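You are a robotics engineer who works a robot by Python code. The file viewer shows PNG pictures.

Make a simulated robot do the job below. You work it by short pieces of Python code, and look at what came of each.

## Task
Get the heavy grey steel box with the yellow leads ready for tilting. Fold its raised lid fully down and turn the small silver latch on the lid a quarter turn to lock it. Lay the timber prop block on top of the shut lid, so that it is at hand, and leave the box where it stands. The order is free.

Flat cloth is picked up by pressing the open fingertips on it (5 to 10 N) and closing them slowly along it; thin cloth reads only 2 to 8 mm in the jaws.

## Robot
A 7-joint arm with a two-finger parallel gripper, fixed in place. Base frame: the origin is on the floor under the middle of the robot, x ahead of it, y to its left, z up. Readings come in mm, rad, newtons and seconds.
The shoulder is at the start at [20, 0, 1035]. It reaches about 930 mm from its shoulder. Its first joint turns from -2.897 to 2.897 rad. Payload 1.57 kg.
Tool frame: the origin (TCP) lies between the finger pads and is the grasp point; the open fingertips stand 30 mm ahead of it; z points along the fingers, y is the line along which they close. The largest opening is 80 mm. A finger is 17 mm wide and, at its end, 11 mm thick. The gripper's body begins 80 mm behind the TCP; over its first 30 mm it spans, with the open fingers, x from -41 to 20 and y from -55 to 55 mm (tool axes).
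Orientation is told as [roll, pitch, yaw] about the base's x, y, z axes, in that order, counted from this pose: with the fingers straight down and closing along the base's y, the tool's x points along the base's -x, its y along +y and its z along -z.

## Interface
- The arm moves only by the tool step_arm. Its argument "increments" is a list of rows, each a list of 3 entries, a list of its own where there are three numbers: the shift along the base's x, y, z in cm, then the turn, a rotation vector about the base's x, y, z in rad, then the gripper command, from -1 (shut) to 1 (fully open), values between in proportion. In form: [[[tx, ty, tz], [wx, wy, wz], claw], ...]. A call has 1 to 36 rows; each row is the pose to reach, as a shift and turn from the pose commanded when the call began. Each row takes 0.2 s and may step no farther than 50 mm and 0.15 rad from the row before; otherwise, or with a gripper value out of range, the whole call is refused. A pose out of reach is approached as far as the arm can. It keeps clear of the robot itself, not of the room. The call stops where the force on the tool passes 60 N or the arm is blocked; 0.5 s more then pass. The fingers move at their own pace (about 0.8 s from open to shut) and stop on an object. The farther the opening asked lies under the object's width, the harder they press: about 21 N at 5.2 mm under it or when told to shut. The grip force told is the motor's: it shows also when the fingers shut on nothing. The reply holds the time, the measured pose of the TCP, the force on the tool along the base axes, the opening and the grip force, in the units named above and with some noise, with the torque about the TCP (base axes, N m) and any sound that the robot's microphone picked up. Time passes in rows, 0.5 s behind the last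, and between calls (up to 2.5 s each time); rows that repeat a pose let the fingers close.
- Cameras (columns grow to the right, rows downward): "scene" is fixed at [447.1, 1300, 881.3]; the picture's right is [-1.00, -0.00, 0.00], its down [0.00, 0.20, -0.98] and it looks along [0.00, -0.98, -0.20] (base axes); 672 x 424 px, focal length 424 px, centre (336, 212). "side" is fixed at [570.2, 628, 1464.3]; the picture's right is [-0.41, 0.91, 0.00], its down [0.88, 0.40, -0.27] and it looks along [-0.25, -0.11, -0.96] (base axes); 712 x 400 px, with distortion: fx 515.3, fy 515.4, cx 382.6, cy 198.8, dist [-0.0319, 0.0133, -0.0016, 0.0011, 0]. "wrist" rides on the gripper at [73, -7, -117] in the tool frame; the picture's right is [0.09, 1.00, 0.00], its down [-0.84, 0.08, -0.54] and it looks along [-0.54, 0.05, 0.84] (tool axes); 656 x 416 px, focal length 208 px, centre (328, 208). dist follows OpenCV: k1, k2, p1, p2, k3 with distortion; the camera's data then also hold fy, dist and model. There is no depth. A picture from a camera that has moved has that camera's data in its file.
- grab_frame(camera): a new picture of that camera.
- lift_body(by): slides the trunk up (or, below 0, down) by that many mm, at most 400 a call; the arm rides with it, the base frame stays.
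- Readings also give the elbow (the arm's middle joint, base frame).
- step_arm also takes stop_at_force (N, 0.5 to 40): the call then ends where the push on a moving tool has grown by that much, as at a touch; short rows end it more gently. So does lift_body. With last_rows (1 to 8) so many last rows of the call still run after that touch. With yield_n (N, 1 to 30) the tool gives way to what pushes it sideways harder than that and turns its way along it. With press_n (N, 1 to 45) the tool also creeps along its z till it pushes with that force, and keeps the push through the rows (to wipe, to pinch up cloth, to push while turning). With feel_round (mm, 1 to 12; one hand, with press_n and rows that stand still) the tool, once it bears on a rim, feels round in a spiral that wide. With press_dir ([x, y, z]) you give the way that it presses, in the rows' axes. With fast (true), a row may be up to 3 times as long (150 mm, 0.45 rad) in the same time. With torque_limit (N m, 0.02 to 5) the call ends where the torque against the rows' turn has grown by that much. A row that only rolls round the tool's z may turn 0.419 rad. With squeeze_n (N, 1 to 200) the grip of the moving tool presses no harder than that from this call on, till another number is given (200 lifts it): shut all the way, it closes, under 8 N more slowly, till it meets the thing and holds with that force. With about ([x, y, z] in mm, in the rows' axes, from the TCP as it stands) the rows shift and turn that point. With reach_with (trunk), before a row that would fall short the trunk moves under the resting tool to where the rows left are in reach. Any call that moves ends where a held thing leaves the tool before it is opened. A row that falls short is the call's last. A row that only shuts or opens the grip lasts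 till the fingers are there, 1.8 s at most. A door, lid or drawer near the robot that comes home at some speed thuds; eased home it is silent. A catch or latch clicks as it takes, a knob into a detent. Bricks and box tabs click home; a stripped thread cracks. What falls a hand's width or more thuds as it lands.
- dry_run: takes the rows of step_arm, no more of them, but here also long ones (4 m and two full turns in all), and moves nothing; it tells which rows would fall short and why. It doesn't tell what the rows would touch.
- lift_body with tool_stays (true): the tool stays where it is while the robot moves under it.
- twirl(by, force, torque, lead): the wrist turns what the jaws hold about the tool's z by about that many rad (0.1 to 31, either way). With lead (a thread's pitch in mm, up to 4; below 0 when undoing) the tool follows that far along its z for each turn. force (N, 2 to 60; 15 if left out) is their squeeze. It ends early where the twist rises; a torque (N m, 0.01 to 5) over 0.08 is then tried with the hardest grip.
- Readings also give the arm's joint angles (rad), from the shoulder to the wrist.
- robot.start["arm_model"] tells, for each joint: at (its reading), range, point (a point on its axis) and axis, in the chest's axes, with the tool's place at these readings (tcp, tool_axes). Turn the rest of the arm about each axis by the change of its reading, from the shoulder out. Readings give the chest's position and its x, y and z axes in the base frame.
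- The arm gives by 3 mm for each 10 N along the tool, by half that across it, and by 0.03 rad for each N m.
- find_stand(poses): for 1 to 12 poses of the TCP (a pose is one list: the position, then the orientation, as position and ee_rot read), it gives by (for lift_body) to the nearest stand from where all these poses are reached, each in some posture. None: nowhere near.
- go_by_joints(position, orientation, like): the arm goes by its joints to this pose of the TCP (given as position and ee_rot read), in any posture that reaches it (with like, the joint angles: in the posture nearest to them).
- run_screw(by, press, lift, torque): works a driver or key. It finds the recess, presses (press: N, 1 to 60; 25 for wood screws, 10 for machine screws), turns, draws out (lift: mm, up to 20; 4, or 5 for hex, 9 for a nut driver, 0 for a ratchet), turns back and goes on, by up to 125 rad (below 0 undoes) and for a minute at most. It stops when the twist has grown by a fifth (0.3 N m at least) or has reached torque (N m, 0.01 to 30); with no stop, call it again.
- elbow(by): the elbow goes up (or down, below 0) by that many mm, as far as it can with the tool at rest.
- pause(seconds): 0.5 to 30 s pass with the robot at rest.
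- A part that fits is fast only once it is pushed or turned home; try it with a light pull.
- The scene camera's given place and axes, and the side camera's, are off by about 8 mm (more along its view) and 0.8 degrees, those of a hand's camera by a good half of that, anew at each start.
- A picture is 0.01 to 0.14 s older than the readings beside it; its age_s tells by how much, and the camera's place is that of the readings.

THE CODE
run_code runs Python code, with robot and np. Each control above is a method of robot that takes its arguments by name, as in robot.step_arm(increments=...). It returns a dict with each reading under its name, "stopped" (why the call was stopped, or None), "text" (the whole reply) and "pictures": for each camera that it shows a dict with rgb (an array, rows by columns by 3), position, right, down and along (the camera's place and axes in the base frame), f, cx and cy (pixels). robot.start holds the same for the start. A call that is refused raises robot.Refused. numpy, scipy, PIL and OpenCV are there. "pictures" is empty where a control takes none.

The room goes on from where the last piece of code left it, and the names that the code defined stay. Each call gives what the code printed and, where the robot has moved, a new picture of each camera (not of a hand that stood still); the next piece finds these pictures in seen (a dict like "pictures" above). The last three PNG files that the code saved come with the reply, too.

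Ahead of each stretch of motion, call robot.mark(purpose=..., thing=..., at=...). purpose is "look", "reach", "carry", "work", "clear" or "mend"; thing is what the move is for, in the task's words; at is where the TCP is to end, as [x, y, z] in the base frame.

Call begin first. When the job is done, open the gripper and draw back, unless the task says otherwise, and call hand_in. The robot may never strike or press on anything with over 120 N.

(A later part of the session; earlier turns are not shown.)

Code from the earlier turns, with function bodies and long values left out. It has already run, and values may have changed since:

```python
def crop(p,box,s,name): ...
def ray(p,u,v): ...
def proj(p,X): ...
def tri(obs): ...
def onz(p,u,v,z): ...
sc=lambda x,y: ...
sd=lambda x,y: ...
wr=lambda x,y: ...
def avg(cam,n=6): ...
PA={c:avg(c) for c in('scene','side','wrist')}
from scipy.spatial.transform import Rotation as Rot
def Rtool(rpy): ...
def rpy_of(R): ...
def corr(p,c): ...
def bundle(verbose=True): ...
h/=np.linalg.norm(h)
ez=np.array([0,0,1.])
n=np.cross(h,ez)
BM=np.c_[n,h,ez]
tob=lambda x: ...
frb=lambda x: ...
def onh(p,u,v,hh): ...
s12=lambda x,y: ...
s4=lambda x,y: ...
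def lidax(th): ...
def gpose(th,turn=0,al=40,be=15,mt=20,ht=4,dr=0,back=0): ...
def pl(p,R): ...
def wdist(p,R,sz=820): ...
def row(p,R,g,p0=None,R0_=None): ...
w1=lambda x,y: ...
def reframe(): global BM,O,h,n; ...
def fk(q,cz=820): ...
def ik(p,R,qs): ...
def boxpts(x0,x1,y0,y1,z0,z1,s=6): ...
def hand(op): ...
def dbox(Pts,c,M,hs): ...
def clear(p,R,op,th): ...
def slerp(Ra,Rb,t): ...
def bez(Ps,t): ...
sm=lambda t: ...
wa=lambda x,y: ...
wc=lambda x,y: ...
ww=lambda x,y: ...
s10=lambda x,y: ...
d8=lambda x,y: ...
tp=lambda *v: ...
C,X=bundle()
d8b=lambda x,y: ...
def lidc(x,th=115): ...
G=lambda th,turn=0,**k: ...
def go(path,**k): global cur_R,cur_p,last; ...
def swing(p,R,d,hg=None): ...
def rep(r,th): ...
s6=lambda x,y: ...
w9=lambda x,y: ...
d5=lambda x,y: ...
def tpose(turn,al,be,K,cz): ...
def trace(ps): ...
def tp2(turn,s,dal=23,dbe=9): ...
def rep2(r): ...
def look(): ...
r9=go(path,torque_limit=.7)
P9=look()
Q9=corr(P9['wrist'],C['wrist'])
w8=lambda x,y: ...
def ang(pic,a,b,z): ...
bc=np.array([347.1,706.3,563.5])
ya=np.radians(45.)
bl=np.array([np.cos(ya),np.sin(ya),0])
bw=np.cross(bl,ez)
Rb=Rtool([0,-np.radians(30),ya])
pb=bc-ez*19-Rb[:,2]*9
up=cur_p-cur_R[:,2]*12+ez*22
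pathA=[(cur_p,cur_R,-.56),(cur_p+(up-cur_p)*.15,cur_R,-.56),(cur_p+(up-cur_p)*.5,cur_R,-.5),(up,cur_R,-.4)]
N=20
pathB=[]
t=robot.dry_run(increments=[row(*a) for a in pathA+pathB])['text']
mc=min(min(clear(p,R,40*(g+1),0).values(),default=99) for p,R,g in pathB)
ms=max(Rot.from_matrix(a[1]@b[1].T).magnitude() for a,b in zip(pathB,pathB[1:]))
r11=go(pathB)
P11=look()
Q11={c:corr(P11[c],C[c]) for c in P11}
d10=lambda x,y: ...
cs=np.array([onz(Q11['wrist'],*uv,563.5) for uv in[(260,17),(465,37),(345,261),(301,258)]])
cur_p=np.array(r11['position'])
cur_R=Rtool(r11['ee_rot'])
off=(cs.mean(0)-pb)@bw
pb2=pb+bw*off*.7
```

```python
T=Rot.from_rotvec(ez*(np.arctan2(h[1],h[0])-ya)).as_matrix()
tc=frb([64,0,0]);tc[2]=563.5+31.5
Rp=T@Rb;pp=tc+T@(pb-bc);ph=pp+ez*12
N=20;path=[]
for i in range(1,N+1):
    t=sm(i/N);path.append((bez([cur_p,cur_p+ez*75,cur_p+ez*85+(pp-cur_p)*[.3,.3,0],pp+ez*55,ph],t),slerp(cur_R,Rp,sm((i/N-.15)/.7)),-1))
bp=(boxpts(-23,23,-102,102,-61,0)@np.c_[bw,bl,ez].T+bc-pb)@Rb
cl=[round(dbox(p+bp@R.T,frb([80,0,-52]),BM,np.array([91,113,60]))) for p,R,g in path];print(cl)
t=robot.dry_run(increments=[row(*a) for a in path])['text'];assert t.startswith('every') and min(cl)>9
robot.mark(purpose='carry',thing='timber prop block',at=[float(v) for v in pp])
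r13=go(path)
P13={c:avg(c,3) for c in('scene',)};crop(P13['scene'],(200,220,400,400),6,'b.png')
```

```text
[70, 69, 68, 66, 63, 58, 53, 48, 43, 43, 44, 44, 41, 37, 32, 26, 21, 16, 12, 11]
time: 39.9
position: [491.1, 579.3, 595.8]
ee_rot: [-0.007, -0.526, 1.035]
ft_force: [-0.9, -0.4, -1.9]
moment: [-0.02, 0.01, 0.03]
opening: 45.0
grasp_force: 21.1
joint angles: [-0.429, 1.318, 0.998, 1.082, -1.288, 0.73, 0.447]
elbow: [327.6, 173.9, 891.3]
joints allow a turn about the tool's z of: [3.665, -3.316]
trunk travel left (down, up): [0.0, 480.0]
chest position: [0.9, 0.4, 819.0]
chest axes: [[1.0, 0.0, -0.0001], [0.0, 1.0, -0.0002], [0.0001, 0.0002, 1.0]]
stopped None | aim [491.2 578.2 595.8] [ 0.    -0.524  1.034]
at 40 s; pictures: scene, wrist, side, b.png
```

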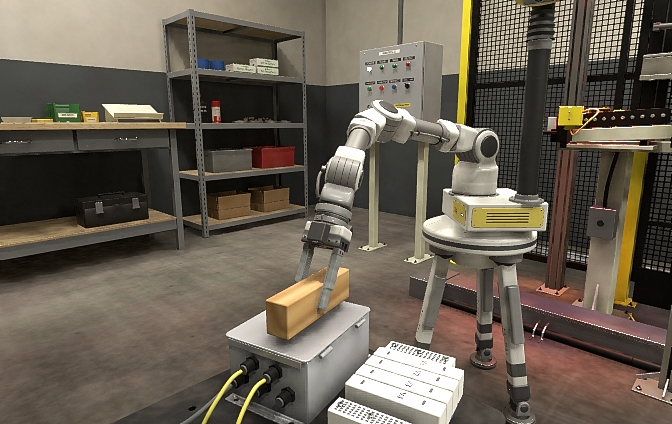

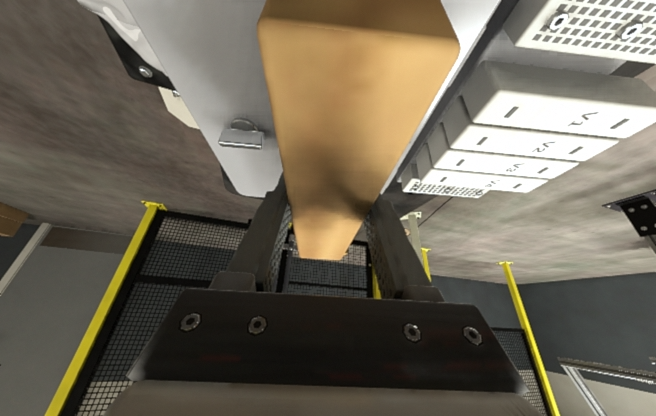

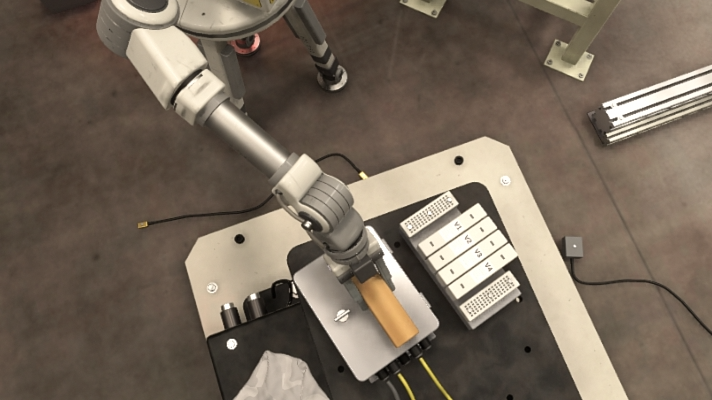

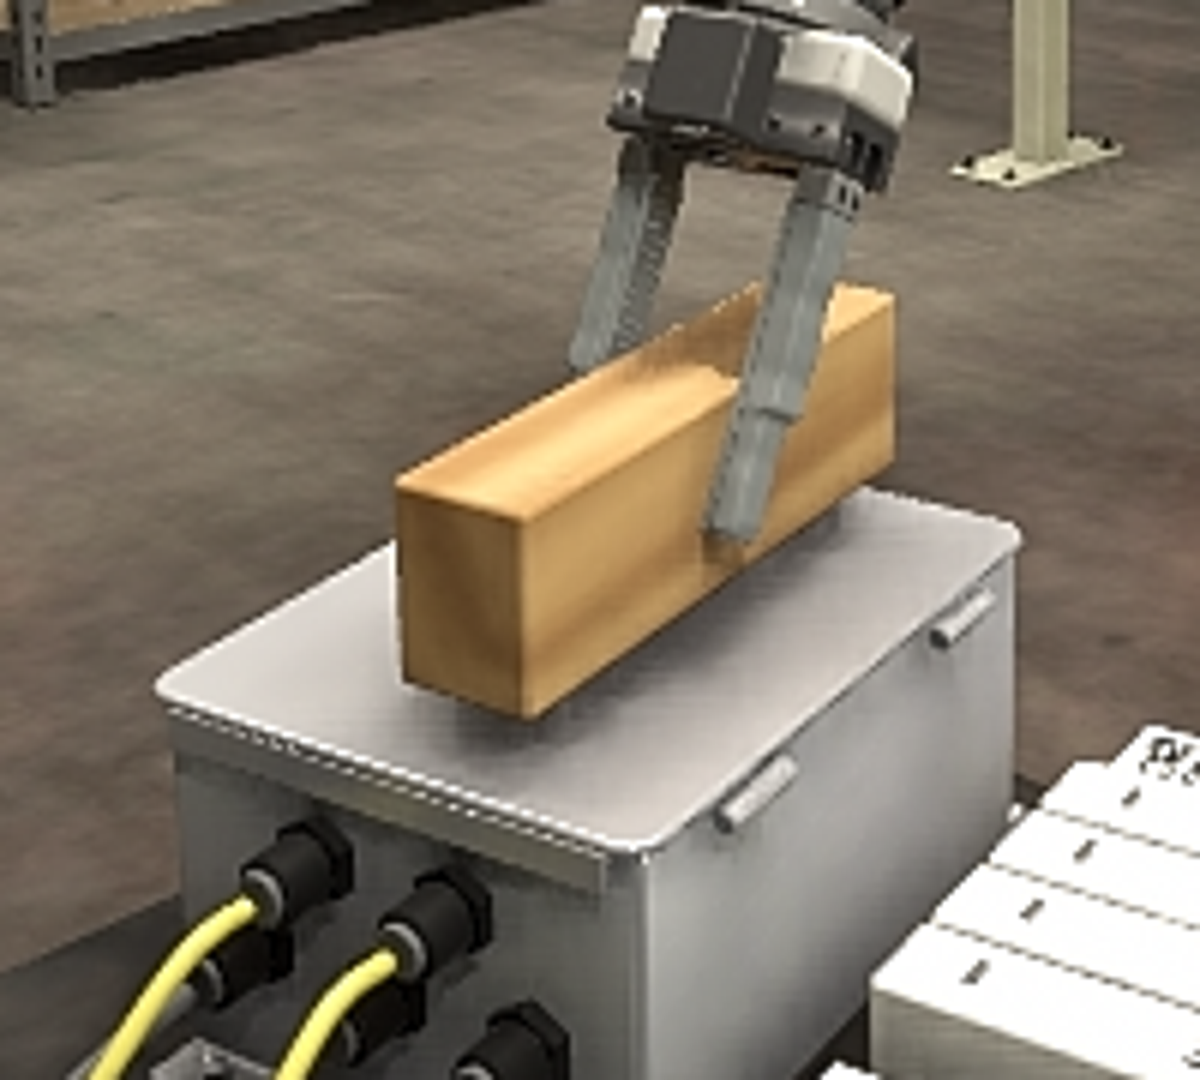

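```python
r14=go([(cur_p-ez*d,cur_R,-1) for d in(3,6.5,9,11,12.5,14,15.5,17,18.5)],stop_at_force=4.5)
```

```text
time: 42.5
position: [492.1, 578.6, 580.2]
ee_rot: [-0.007, -0.526, 1.035]
ft_force: [1.0, -1.0, 0.0]
moment: [-0.16, 0.13, 0.09]
opening: 45.0
grasp_force: 21.3
joint angles: [-0.435, 1.339, 0.979, 1.077, -1.293, 0.703, 0.452]
elbow: [330.0, 174.7, 883.9]
joints allow a turn about the tool's z of: [3.665, -3.491]
trunk travel left (down, up): [0.0, 480.0]
chest position: [0.8, 0.3, 819.0]
chest axes: [[1.0, 0.0, 0.0], [0.0, 1.0, 0.0], [0.0, 0.0, 1.0]]
stopped in row 9: the force on the tool changed by as much as was asked; the commanded pose now lies on the row's line, as far along as the tool got
stopped stopped in row 9: the force on the tool changed by as much as was asked; the commanded pose now lies on the row's line, as far along as the tool got | aim [491.2 578.2 577.3] [ 0.    -0.524  1.034]
at 42 s; pictures: scene, wrist, side
```

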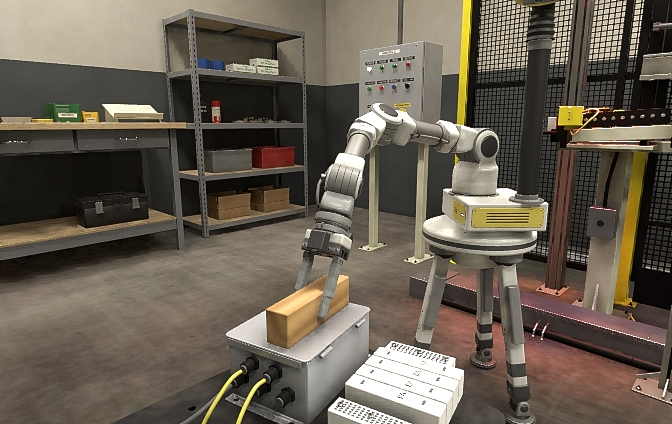

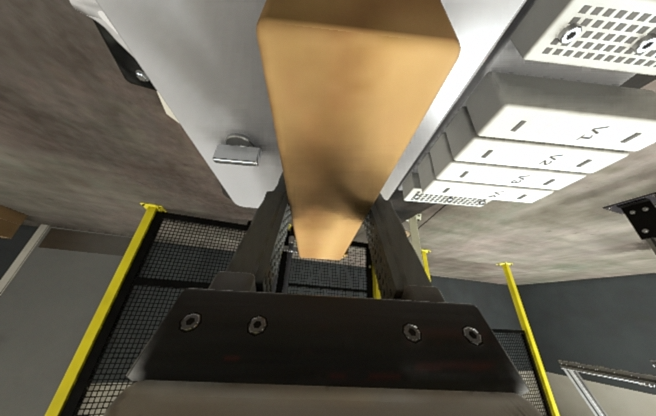

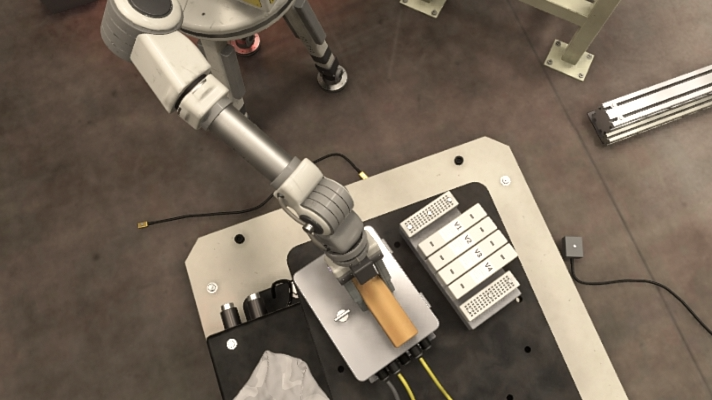

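```python
pe=cur_p-cur_R[:,2]*170+ez*20
robot.mark(purpose='clear',thing='timber prop block',at=[float(v) for v in pe])
N=10
r15=go([(cur_p,cur_R,.58)]+[(cur_p+(pe-cur_p)*sm(i/N),cur_R,.58 if i<4 else 1) for i in range(1,N+1)])
PF={c:avg(c,4) for c in('scene','side','wrist')}
crop(PF['scene'],(200,240,480,424),4,'a.png');crop(PF['side'],(230,180,530,400),4,'b.png')
d=np.abs(PF['side']['rgb']-PA['side']['rgb']*PF['side']['rgb'].mean()/PA['side']['rgb'].mean())
crop({'rgb':np.clip(d*3,0,255)},(180,120,630,400),3,'c.png')
```

```text
time: 45.6
position: [446.6, 506.0, 747.8]
ee_rot: [-0.007, -0.526, 1.037]
ft_force: [-0.2, 0.5, 0.3]
moment: [0.01, 0.0, 0.03]
opening: 79.9
grasp_force: 0.1
joint angles: [-0.176, 0.958, 1.154, 1.478, -1.162, 0.815, 0.525]
elbow: [310.6, 83.7, 1015.6]
joints allow a turn about the tool's z of: [3.84, -3.491]
trunk travel left (down, up): [0.0, 480.0]
chest position: [0.9, 0.3, 819.0]
chest axes: [[1.0, 0.0, -0.0001], [0.0, 1.0, 0.0], [0.0001, 0.0, 1.0]]
stopped None | aim [447.5 505.8 747.2] [-0.007 -0.526  1.035]
at 46 s; pictures: scene, wrist, side, a.png, b.png, c.png
```

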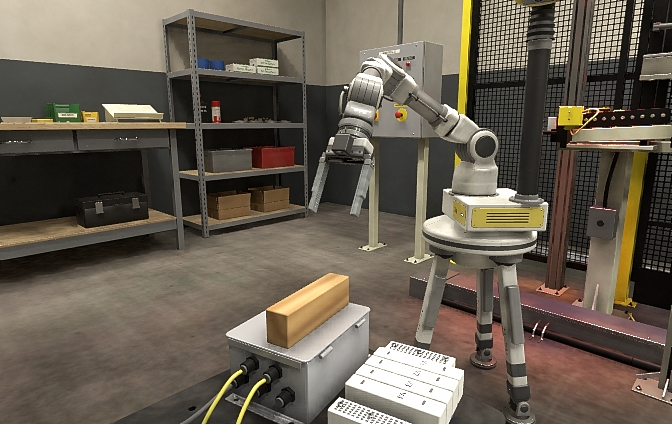

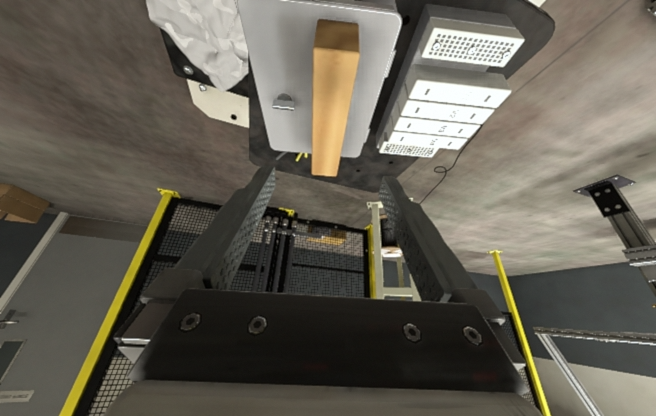

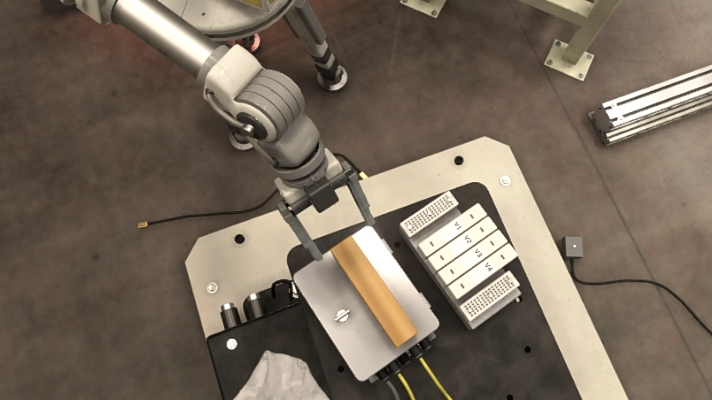

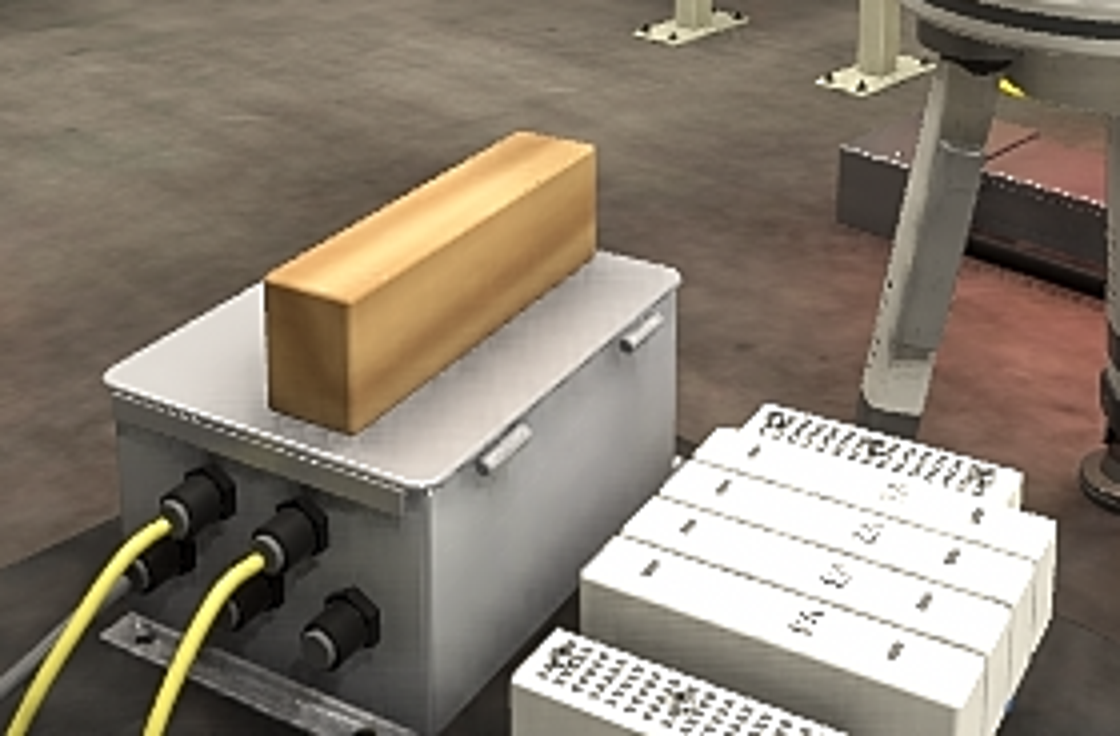

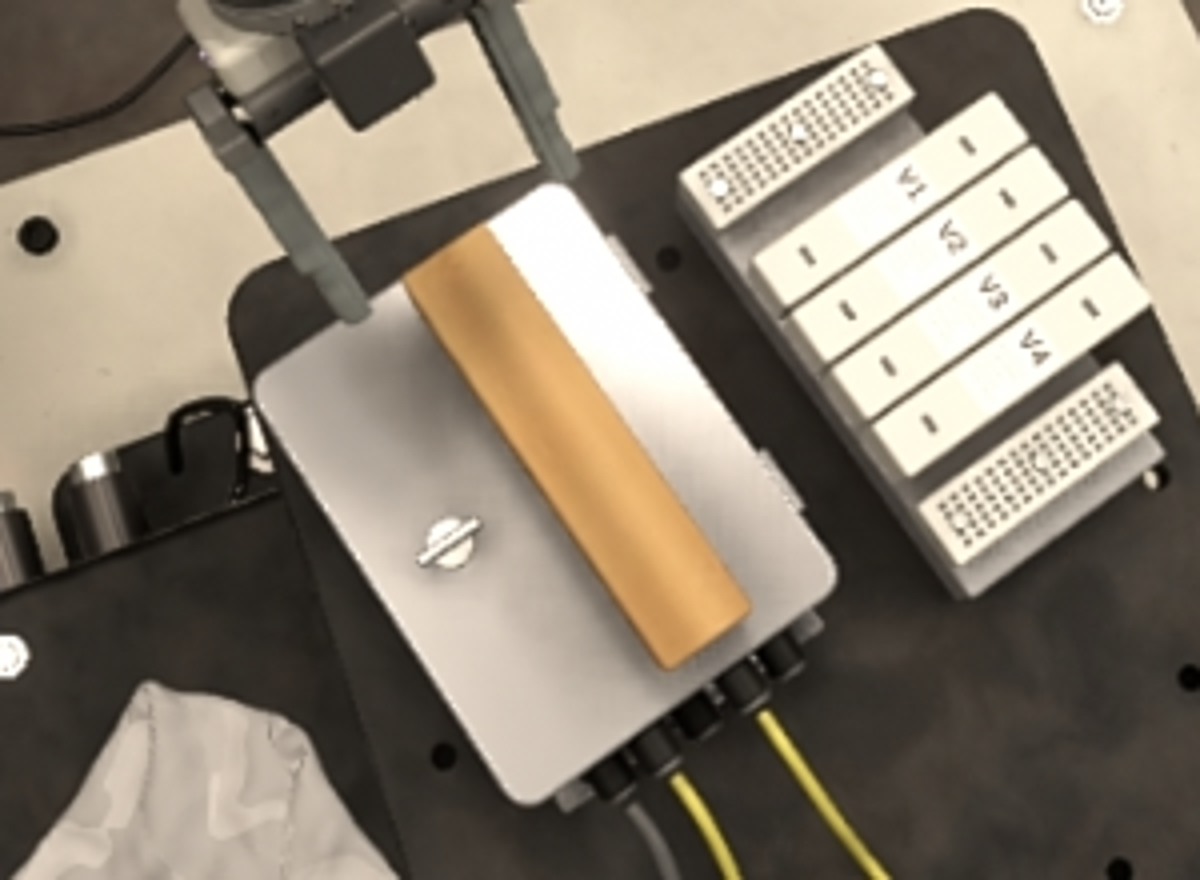

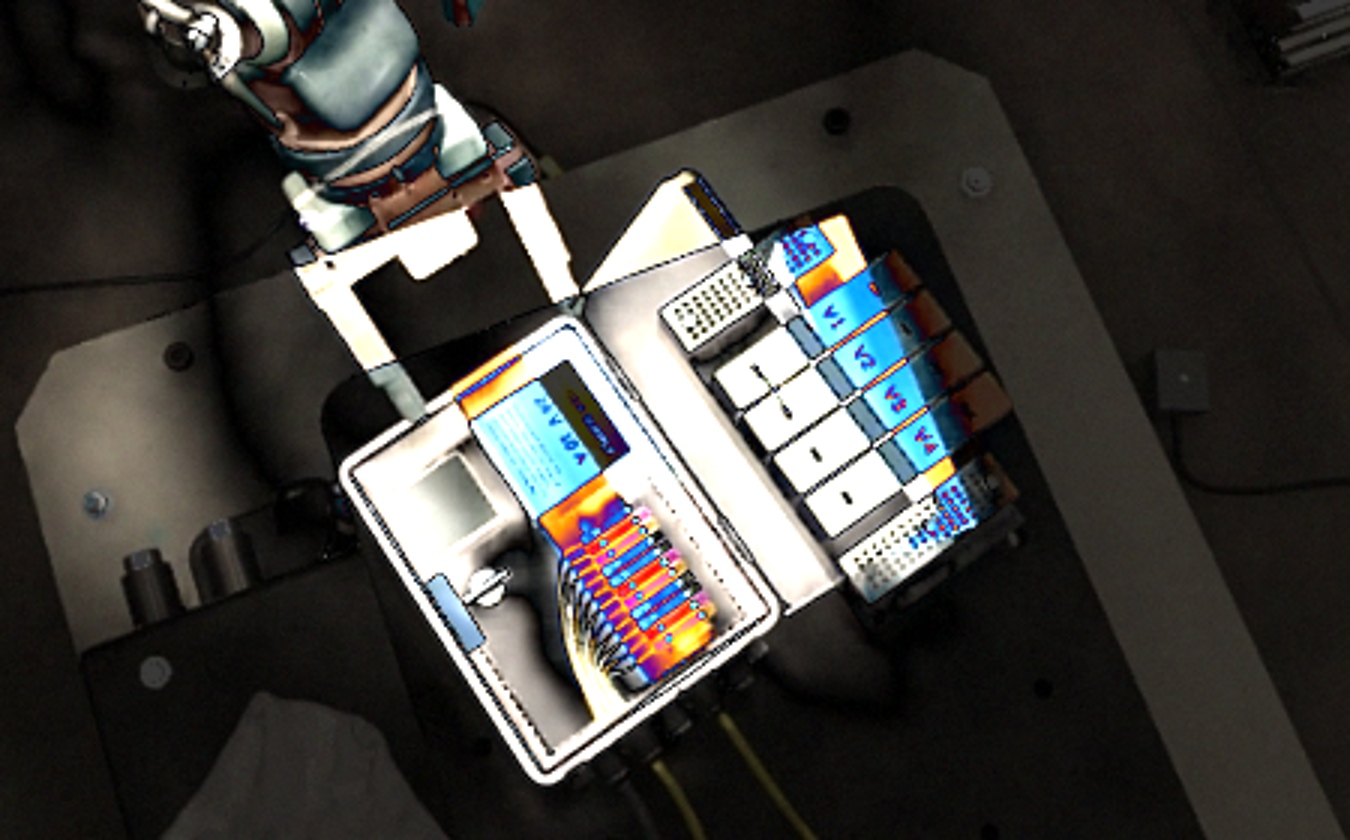

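Request:
hand_in()

```text
Handed in.
```

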